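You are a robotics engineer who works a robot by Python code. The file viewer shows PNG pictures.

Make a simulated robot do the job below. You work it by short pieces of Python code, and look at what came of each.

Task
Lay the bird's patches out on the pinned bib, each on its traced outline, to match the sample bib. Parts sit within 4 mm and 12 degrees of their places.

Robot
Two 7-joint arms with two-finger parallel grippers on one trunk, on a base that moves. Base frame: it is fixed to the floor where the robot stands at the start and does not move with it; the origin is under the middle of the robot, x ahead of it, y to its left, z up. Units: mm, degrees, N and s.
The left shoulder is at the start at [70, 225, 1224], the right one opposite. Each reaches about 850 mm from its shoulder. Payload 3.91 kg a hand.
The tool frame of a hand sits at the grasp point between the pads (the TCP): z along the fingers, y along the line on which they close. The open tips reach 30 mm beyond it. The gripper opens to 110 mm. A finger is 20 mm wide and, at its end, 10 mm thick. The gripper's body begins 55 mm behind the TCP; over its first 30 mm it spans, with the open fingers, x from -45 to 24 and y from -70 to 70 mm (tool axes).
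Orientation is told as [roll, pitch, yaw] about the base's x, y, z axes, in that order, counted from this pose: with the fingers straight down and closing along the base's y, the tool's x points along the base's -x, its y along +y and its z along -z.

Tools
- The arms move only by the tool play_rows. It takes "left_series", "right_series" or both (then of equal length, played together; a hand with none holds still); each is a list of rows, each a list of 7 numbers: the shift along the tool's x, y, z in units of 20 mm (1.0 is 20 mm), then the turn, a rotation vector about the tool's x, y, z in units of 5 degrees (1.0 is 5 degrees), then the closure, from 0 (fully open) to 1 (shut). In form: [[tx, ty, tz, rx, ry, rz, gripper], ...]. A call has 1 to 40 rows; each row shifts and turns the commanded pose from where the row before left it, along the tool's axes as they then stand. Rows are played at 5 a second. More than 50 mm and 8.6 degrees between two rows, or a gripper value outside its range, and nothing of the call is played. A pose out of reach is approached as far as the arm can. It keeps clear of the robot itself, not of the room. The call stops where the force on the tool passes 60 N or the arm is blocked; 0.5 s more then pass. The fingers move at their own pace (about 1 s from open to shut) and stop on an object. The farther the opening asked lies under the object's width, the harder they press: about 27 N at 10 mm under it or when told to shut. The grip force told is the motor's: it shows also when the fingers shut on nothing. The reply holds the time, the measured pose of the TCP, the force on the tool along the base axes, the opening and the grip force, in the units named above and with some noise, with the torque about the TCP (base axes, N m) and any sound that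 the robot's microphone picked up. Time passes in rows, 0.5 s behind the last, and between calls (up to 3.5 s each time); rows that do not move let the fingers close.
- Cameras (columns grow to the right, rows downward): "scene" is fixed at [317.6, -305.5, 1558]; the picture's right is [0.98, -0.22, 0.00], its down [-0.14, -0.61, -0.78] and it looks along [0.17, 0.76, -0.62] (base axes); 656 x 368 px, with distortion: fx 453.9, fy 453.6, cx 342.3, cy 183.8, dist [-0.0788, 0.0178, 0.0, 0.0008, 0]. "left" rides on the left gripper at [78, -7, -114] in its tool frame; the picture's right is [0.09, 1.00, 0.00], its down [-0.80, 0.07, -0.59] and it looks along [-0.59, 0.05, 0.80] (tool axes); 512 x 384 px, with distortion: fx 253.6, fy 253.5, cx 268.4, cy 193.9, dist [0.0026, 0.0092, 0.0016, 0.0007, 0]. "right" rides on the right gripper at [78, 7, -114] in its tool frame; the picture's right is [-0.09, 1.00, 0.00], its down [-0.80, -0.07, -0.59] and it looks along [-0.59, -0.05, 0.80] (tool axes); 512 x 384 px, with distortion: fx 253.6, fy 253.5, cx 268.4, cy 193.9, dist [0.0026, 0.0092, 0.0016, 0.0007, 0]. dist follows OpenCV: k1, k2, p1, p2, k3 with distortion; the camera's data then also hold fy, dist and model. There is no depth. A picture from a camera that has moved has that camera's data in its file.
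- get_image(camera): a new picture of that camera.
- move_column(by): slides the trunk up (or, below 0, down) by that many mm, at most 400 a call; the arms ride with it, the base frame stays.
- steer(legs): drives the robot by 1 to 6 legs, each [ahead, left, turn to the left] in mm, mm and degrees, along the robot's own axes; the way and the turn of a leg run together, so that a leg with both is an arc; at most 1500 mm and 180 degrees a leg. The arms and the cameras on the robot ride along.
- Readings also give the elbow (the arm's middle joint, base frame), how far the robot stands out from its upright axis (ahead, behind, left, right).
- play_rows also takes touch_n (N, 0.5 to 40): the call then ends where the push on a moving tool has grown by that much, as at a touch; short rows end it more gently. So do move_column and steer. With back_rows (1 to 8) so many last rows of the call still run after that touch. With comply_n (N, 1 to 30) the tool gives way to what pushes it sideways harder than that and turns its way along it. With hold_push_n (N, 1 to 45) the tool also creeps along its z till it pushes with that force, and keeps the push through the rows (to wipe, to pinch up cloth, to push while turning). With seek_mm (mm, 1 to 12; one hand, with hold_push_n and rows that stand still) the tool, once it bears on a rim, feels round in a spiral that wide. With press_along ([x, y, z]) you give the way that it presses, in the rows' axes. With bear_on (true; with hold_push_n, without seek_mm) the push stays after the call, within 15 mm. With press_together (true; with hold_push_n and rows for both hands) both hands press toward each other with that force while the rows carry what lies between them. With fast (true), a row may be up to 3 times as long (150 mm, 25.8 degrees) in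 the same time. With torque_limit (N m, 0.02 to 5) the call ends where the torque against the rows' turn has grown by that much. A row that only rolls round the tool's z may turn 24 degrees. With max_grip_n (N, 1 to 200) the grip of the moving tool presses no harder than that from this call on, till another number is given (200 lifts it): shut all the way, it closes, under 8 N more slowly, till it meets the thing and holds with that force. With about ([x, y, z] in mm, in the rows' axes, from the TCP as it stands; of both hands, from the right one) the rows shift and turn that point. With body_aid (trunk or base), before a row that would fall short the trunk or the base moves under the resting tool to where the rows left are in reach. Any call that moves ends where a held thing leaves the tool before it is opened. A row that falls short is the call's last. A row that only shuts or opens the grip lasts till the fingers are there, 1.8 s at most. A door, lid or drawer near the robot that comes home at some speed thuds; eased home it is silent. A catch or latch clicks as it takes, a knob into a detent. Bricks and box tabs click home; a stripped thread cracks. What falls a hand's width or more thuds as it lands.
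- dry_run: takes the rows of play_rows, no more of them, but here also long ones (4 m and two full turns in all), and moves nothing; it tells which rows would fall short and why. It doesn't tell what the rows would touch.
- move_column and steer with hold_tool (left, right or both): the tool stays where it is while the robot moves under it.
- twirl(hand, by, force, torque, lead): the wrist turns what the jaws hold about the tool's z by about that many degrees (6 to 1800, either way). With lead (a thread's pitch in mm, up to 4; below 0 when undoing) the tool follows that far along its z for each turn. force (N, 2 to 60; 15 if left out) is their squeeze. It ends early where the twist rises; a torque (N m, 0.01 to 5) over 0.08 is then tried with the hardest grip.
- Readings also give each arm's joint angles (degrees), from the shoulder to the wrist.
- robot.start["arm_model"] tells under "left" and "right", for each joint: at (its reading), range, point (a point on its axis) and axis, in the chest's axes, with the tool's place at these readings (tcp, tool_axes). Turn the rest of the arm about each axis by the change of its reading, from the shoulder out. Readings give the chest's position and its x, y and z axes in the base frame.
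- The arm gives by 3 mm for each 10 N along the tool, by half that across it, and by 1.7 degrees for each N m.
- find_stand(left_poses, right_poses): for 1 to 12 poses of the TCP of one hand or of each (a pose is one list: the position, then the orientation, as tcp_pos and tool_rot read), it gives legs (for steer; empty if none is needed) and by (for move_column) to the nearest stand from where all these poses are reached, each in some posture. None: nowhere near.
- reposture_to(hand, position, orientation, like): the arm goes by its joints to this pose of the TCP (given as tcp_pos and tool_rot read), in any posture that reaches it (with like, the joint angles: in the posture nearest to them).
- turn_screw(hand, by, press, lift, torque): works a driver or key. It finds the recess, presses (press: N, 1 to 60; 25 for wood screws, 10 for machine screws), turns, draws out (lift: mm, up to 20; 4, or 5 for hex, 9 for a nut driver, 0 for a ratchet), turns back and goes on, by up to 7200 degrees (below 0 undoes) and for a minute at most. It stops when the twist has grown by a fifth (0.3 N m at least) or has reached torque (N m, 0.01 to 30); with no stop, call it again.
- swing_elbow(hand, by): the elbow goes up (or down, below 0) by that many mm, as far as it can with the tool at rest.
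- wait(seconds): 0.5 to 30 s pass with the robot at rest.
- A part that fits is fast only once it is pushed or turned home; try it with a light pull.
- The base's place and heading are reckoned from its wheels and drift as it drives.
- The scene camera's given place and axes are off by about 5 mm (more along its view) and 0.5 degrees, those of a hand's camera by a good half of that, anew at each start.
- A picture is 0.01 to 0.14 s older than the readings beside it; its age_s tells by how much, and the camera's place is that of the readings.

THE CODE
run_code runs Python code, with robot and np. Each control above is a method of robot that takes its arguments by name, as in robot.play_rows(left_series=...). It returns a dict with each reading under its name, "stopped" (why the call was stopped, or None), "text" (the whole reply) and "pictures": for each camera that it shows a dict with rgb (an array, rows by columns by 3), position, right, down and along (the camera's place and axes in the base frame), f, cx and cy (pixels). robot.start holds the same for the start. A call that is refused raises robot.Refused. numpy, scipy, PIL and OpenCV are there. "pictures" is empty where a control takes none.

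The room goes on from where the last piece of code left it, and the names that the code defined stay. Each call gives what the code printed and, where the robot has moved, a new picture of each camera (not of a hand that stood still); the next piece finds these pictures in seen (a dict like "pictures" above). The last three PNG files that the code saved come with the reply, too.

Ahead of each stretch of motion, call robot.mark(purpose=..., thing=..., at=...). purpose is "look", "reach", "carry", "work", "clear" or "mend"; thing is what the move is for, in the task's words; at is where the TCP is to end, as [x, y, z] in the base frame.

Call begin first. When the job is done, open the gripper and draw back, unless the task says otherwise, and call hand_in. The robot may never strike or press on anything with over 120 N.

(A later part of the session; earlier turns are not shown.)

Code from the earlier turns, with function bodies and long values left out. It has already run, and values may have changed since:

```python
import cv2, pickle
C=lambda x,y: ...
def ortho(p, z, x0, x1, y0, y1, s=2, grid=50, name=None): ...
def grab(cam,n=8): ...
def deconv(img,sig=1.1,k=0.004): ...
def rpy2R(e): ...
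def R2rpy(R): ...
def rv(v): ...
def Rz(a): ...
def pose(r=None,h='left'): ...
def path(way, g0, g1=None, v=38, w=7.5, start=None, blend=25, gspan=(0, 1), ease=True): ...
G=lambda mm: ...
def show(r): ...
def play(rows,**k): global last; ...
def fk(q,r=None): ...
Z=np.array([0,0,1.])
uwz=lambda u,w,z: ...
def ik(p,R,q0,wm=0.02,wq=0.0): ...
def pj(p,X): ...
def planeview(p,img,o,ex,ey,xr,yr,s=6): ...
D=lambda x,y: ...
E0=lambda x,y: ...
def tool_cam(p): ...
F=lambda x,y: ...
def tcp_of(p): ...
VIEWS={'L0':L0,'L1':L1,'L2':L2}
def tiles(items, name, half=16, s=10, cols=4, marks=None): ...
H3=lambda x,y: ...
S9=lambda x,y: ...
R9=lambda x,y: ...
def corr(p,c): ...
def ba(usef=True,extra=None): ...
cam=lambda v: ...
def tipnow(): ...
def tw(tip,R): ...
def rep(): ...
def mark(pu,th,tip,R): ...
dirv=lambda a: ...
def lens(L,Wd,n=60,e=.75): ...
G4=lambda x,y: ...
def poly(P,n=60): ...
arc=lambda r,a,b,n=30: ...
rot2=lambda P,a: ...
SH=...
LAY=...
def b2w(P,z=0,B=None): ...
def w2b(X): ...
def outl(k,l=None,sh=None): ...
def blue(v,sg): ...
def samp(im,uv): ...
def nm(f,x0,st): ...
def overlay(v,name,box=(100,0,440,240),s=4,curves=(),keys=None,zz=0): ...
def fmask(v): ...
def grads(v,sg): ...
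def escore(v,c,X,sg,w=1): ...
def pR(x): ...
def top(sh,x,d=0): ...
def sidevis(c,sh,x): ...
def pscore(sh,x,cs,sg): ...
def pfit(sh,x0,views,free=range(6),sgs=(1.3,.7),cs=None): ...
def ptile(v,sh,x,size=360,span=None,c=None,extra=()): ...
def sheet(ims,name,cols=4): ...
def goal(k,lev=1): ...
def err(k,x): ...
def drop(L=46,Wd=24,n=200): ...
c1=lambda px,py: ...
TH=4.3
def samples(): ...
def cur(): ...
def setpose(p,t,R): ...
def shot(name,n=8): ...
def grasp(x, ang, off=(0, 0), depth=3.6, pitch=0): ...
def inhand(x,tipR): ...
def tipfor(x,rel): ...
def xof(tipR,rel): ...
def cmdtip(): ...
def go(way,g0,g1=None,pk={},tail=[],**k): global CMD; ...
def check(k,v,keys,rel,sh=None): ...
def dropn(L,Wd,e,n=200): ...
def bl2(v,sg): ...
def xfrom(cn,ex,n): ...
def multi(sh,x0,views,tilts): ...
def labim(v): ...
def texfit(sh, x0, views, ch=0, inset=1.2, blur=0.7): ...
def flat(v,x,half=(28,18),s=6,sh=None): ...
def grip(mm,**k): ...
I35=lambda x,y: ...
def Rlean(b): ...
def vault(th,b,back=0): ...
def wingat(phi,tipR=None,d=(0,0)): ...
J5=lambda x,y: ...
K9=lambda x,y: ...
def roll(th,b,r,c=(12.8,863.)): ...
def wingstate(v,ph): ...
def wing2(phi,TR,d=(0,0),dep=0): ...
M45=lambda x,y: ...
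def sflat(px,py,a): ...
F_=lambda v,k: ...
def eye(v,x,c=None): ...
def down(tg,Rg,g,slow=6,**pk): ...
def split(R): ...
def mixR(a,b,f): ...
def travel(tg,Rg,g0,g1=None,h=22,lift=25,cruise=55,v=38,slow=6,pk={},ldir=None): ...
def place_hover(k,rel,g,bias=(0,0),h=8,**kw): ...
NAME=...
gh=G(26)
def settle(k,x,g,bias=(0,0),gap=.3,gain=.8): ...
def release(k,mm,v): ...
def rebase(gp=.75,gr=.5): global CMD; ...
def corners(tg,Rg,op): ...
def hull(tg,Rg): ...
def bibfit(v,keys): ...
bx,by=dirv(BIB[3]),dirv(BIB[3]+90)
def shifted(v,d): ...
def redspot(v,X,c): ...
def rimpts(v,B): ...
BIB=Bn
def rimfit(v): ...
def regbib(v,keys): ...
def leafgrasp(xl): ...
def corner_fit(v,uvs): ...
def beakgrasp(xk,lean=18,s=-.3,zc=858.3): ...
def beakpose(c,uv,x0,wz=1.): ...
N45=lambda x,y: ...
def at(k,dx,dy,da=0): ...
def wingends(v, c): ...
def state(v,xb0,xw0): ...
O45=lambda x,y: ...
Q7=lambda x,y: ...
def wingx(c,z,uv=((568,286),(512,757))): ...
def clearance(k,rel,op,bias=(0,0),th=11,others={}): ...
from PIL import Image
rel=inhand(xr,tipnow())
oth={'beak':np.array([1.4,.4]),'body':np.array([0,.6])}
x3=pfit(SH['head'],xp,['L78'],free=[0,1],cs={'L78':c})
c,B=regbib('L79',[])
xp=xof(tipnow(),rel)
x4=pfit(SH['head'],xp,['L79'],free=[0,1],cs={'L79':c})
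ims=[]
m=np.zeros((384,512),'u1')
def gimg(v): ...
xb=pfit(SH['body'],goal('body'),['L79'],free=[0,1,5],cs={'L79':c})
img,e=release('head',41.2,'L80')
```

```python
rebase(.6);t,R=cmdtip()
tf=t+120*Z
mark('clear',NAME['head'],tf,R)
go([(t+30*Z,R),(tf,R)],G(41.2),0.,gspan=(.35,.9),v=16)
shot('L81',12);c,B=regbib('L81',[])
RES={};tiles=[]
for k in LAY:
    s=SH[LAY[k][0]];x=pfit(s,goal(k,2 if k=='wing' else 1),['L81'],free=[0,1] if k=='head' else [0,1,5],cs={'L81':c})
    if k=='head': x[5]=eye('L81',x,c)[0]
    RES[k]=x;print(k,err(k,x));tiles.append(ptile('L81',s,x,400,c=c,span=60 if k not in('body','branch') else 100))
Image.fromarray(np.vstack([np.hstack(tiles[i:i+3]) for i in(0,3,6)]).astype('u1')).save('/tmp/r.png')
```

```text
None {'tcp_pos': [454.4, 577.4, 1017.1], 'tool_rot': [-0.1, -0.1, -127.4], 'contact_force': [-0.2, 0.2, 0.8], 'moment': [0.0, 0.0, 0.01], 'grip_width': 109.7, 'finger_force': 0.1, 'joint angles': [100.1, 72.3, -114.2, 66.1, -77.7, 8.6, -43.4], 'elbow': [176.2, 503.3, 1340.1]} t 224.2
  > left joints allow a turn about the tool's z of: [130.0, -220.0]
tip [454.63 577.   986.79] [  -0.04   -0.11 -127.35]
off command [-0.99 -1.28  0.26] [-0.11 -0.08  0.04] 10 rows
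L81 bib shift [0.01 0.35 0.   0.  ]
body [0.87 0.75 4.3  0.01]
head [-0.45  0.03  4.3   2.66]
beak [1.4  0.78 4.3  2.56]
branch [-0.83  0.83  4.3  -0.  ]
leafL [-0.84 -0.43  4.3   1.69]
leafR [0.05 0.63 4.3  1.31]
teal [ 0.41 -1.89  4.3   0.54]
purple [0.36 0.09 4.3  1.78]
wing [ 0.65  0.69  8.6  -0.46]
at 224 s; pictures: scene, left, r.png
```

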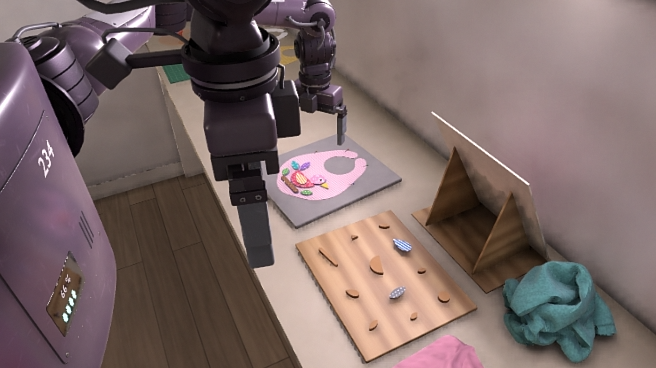

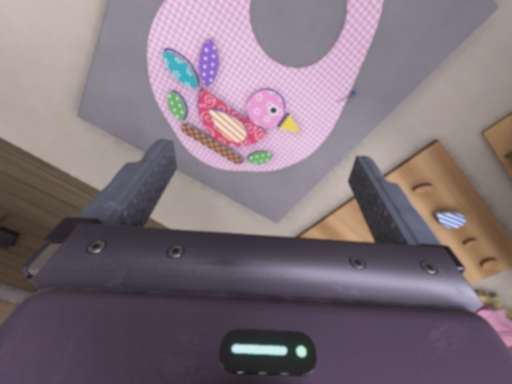

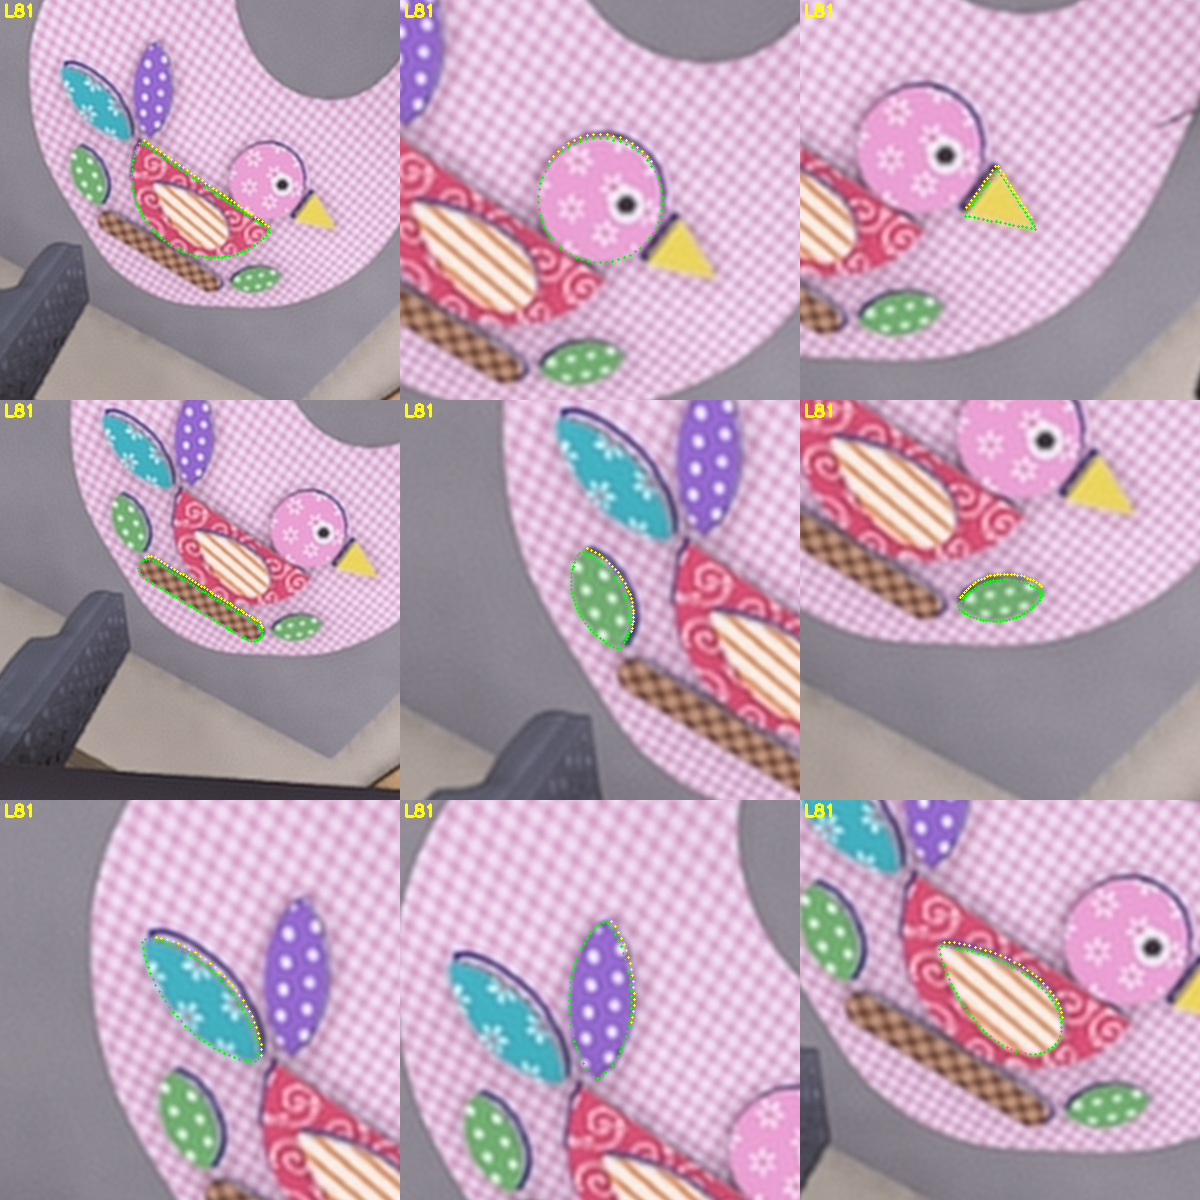

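```python
im=planeview(c,VIEWS['L81']['dc'],b2w([0,0],TH)[0],bx,by,(-110,100),(-75,70),6)
im=np.ascontiguousarray(im.astype('u1'))
for k in LAY:
    if k=='wing':continue
    for a,b in outl(k)[::2]:cv2.circle(im,(int((a+110)*6),int((70-b)*6)),1,(0,255,0),-1)
Image.fromarray(im).save('/tmp/a.png')
p=grab('scene',10);a=np.clip(p['avg'],0,255).astype('u1')[110:368,240:580]
s0=robot.start['pictures']['scene']['rgb'][110:368,240:580]
Image.fromarray(cv2.resize(np.hstack([s0,a]),None,fx=2.6,fy=2.6,interpolation=cv2.INTER_CUBIC)).save('/tmp/b.png')
print(list(VIEWS)[:12])
ims=[cv2.putText(np.ascontiguousarray(VIEWS[v]['rgb']).copy(),v,(5,20),0,.7,(255,255,0),2) for v in list(VIEWS) if VIEWS[v]['rgb'].shape[1]==512][:6]
Image.fromarray(np.vstack([np.hstack(ims[:3]),np.hstack(ims[3:])])).save('/tmp/c.png')
```

```text
['L0', 'L1', 'L2', 'L3', 'S0', 'R0', 'L4', 'L5', 'L6', 'L7', 'S1', 'L8']
at 224 s; pictures: a.png, b.png, c.png
```

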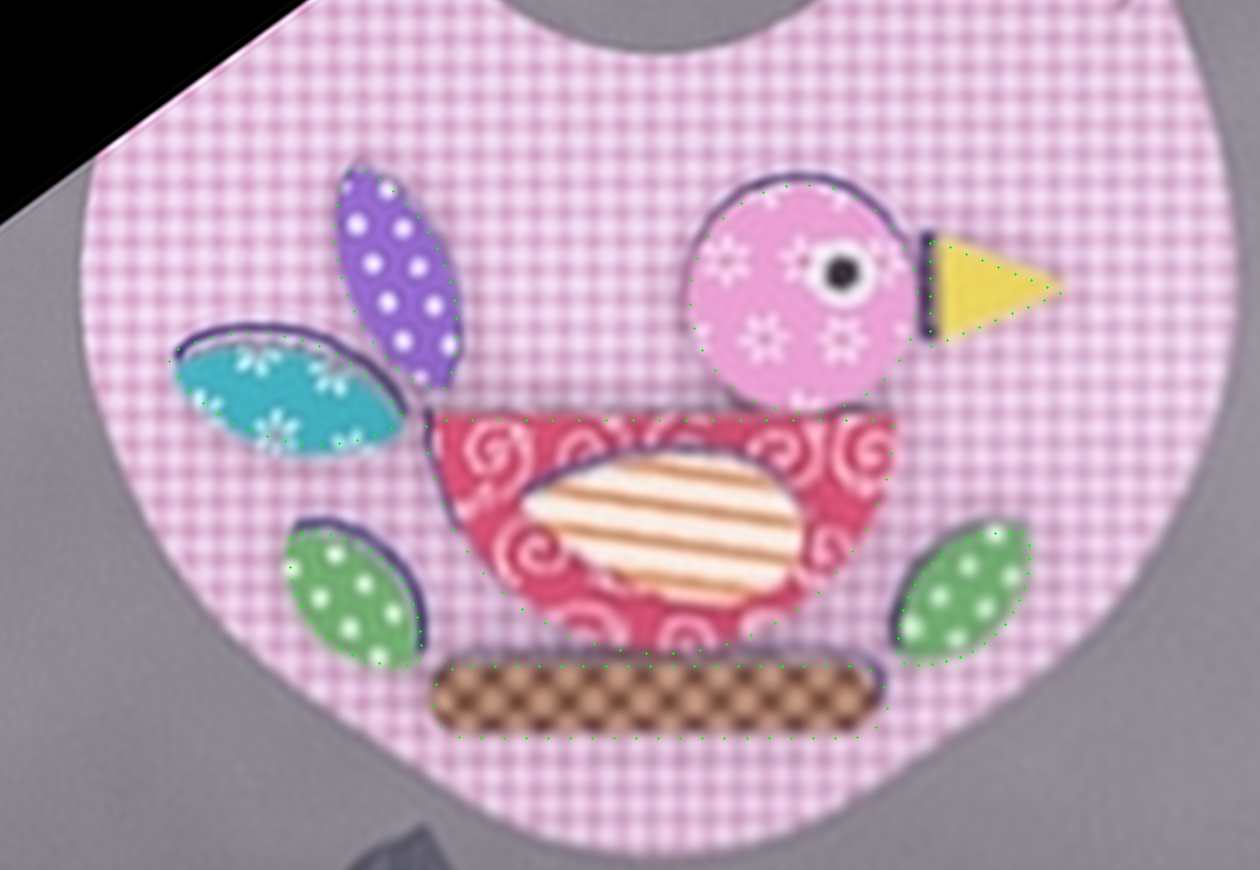

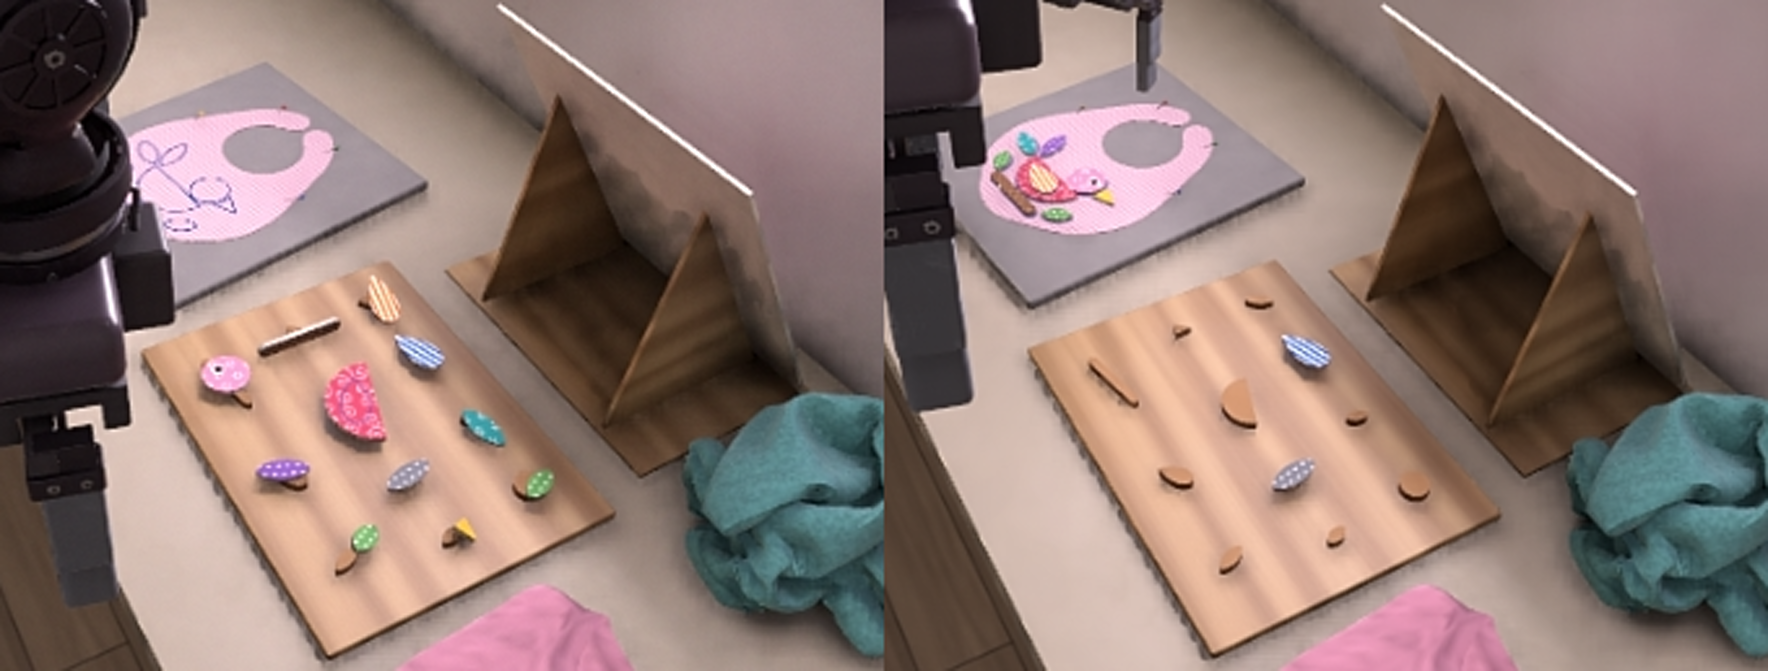

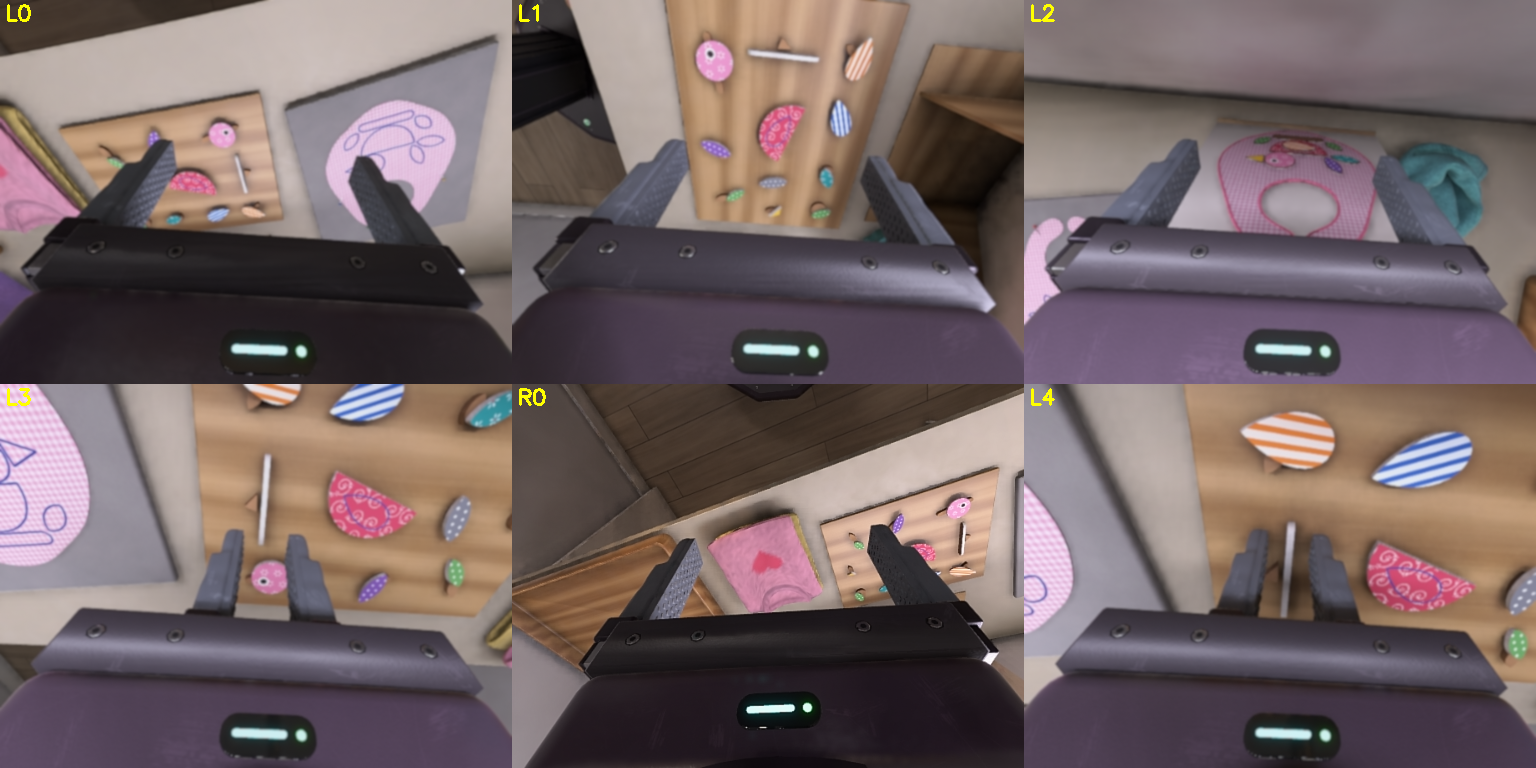

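Request:
hand_in()

```text
Handed in.
```

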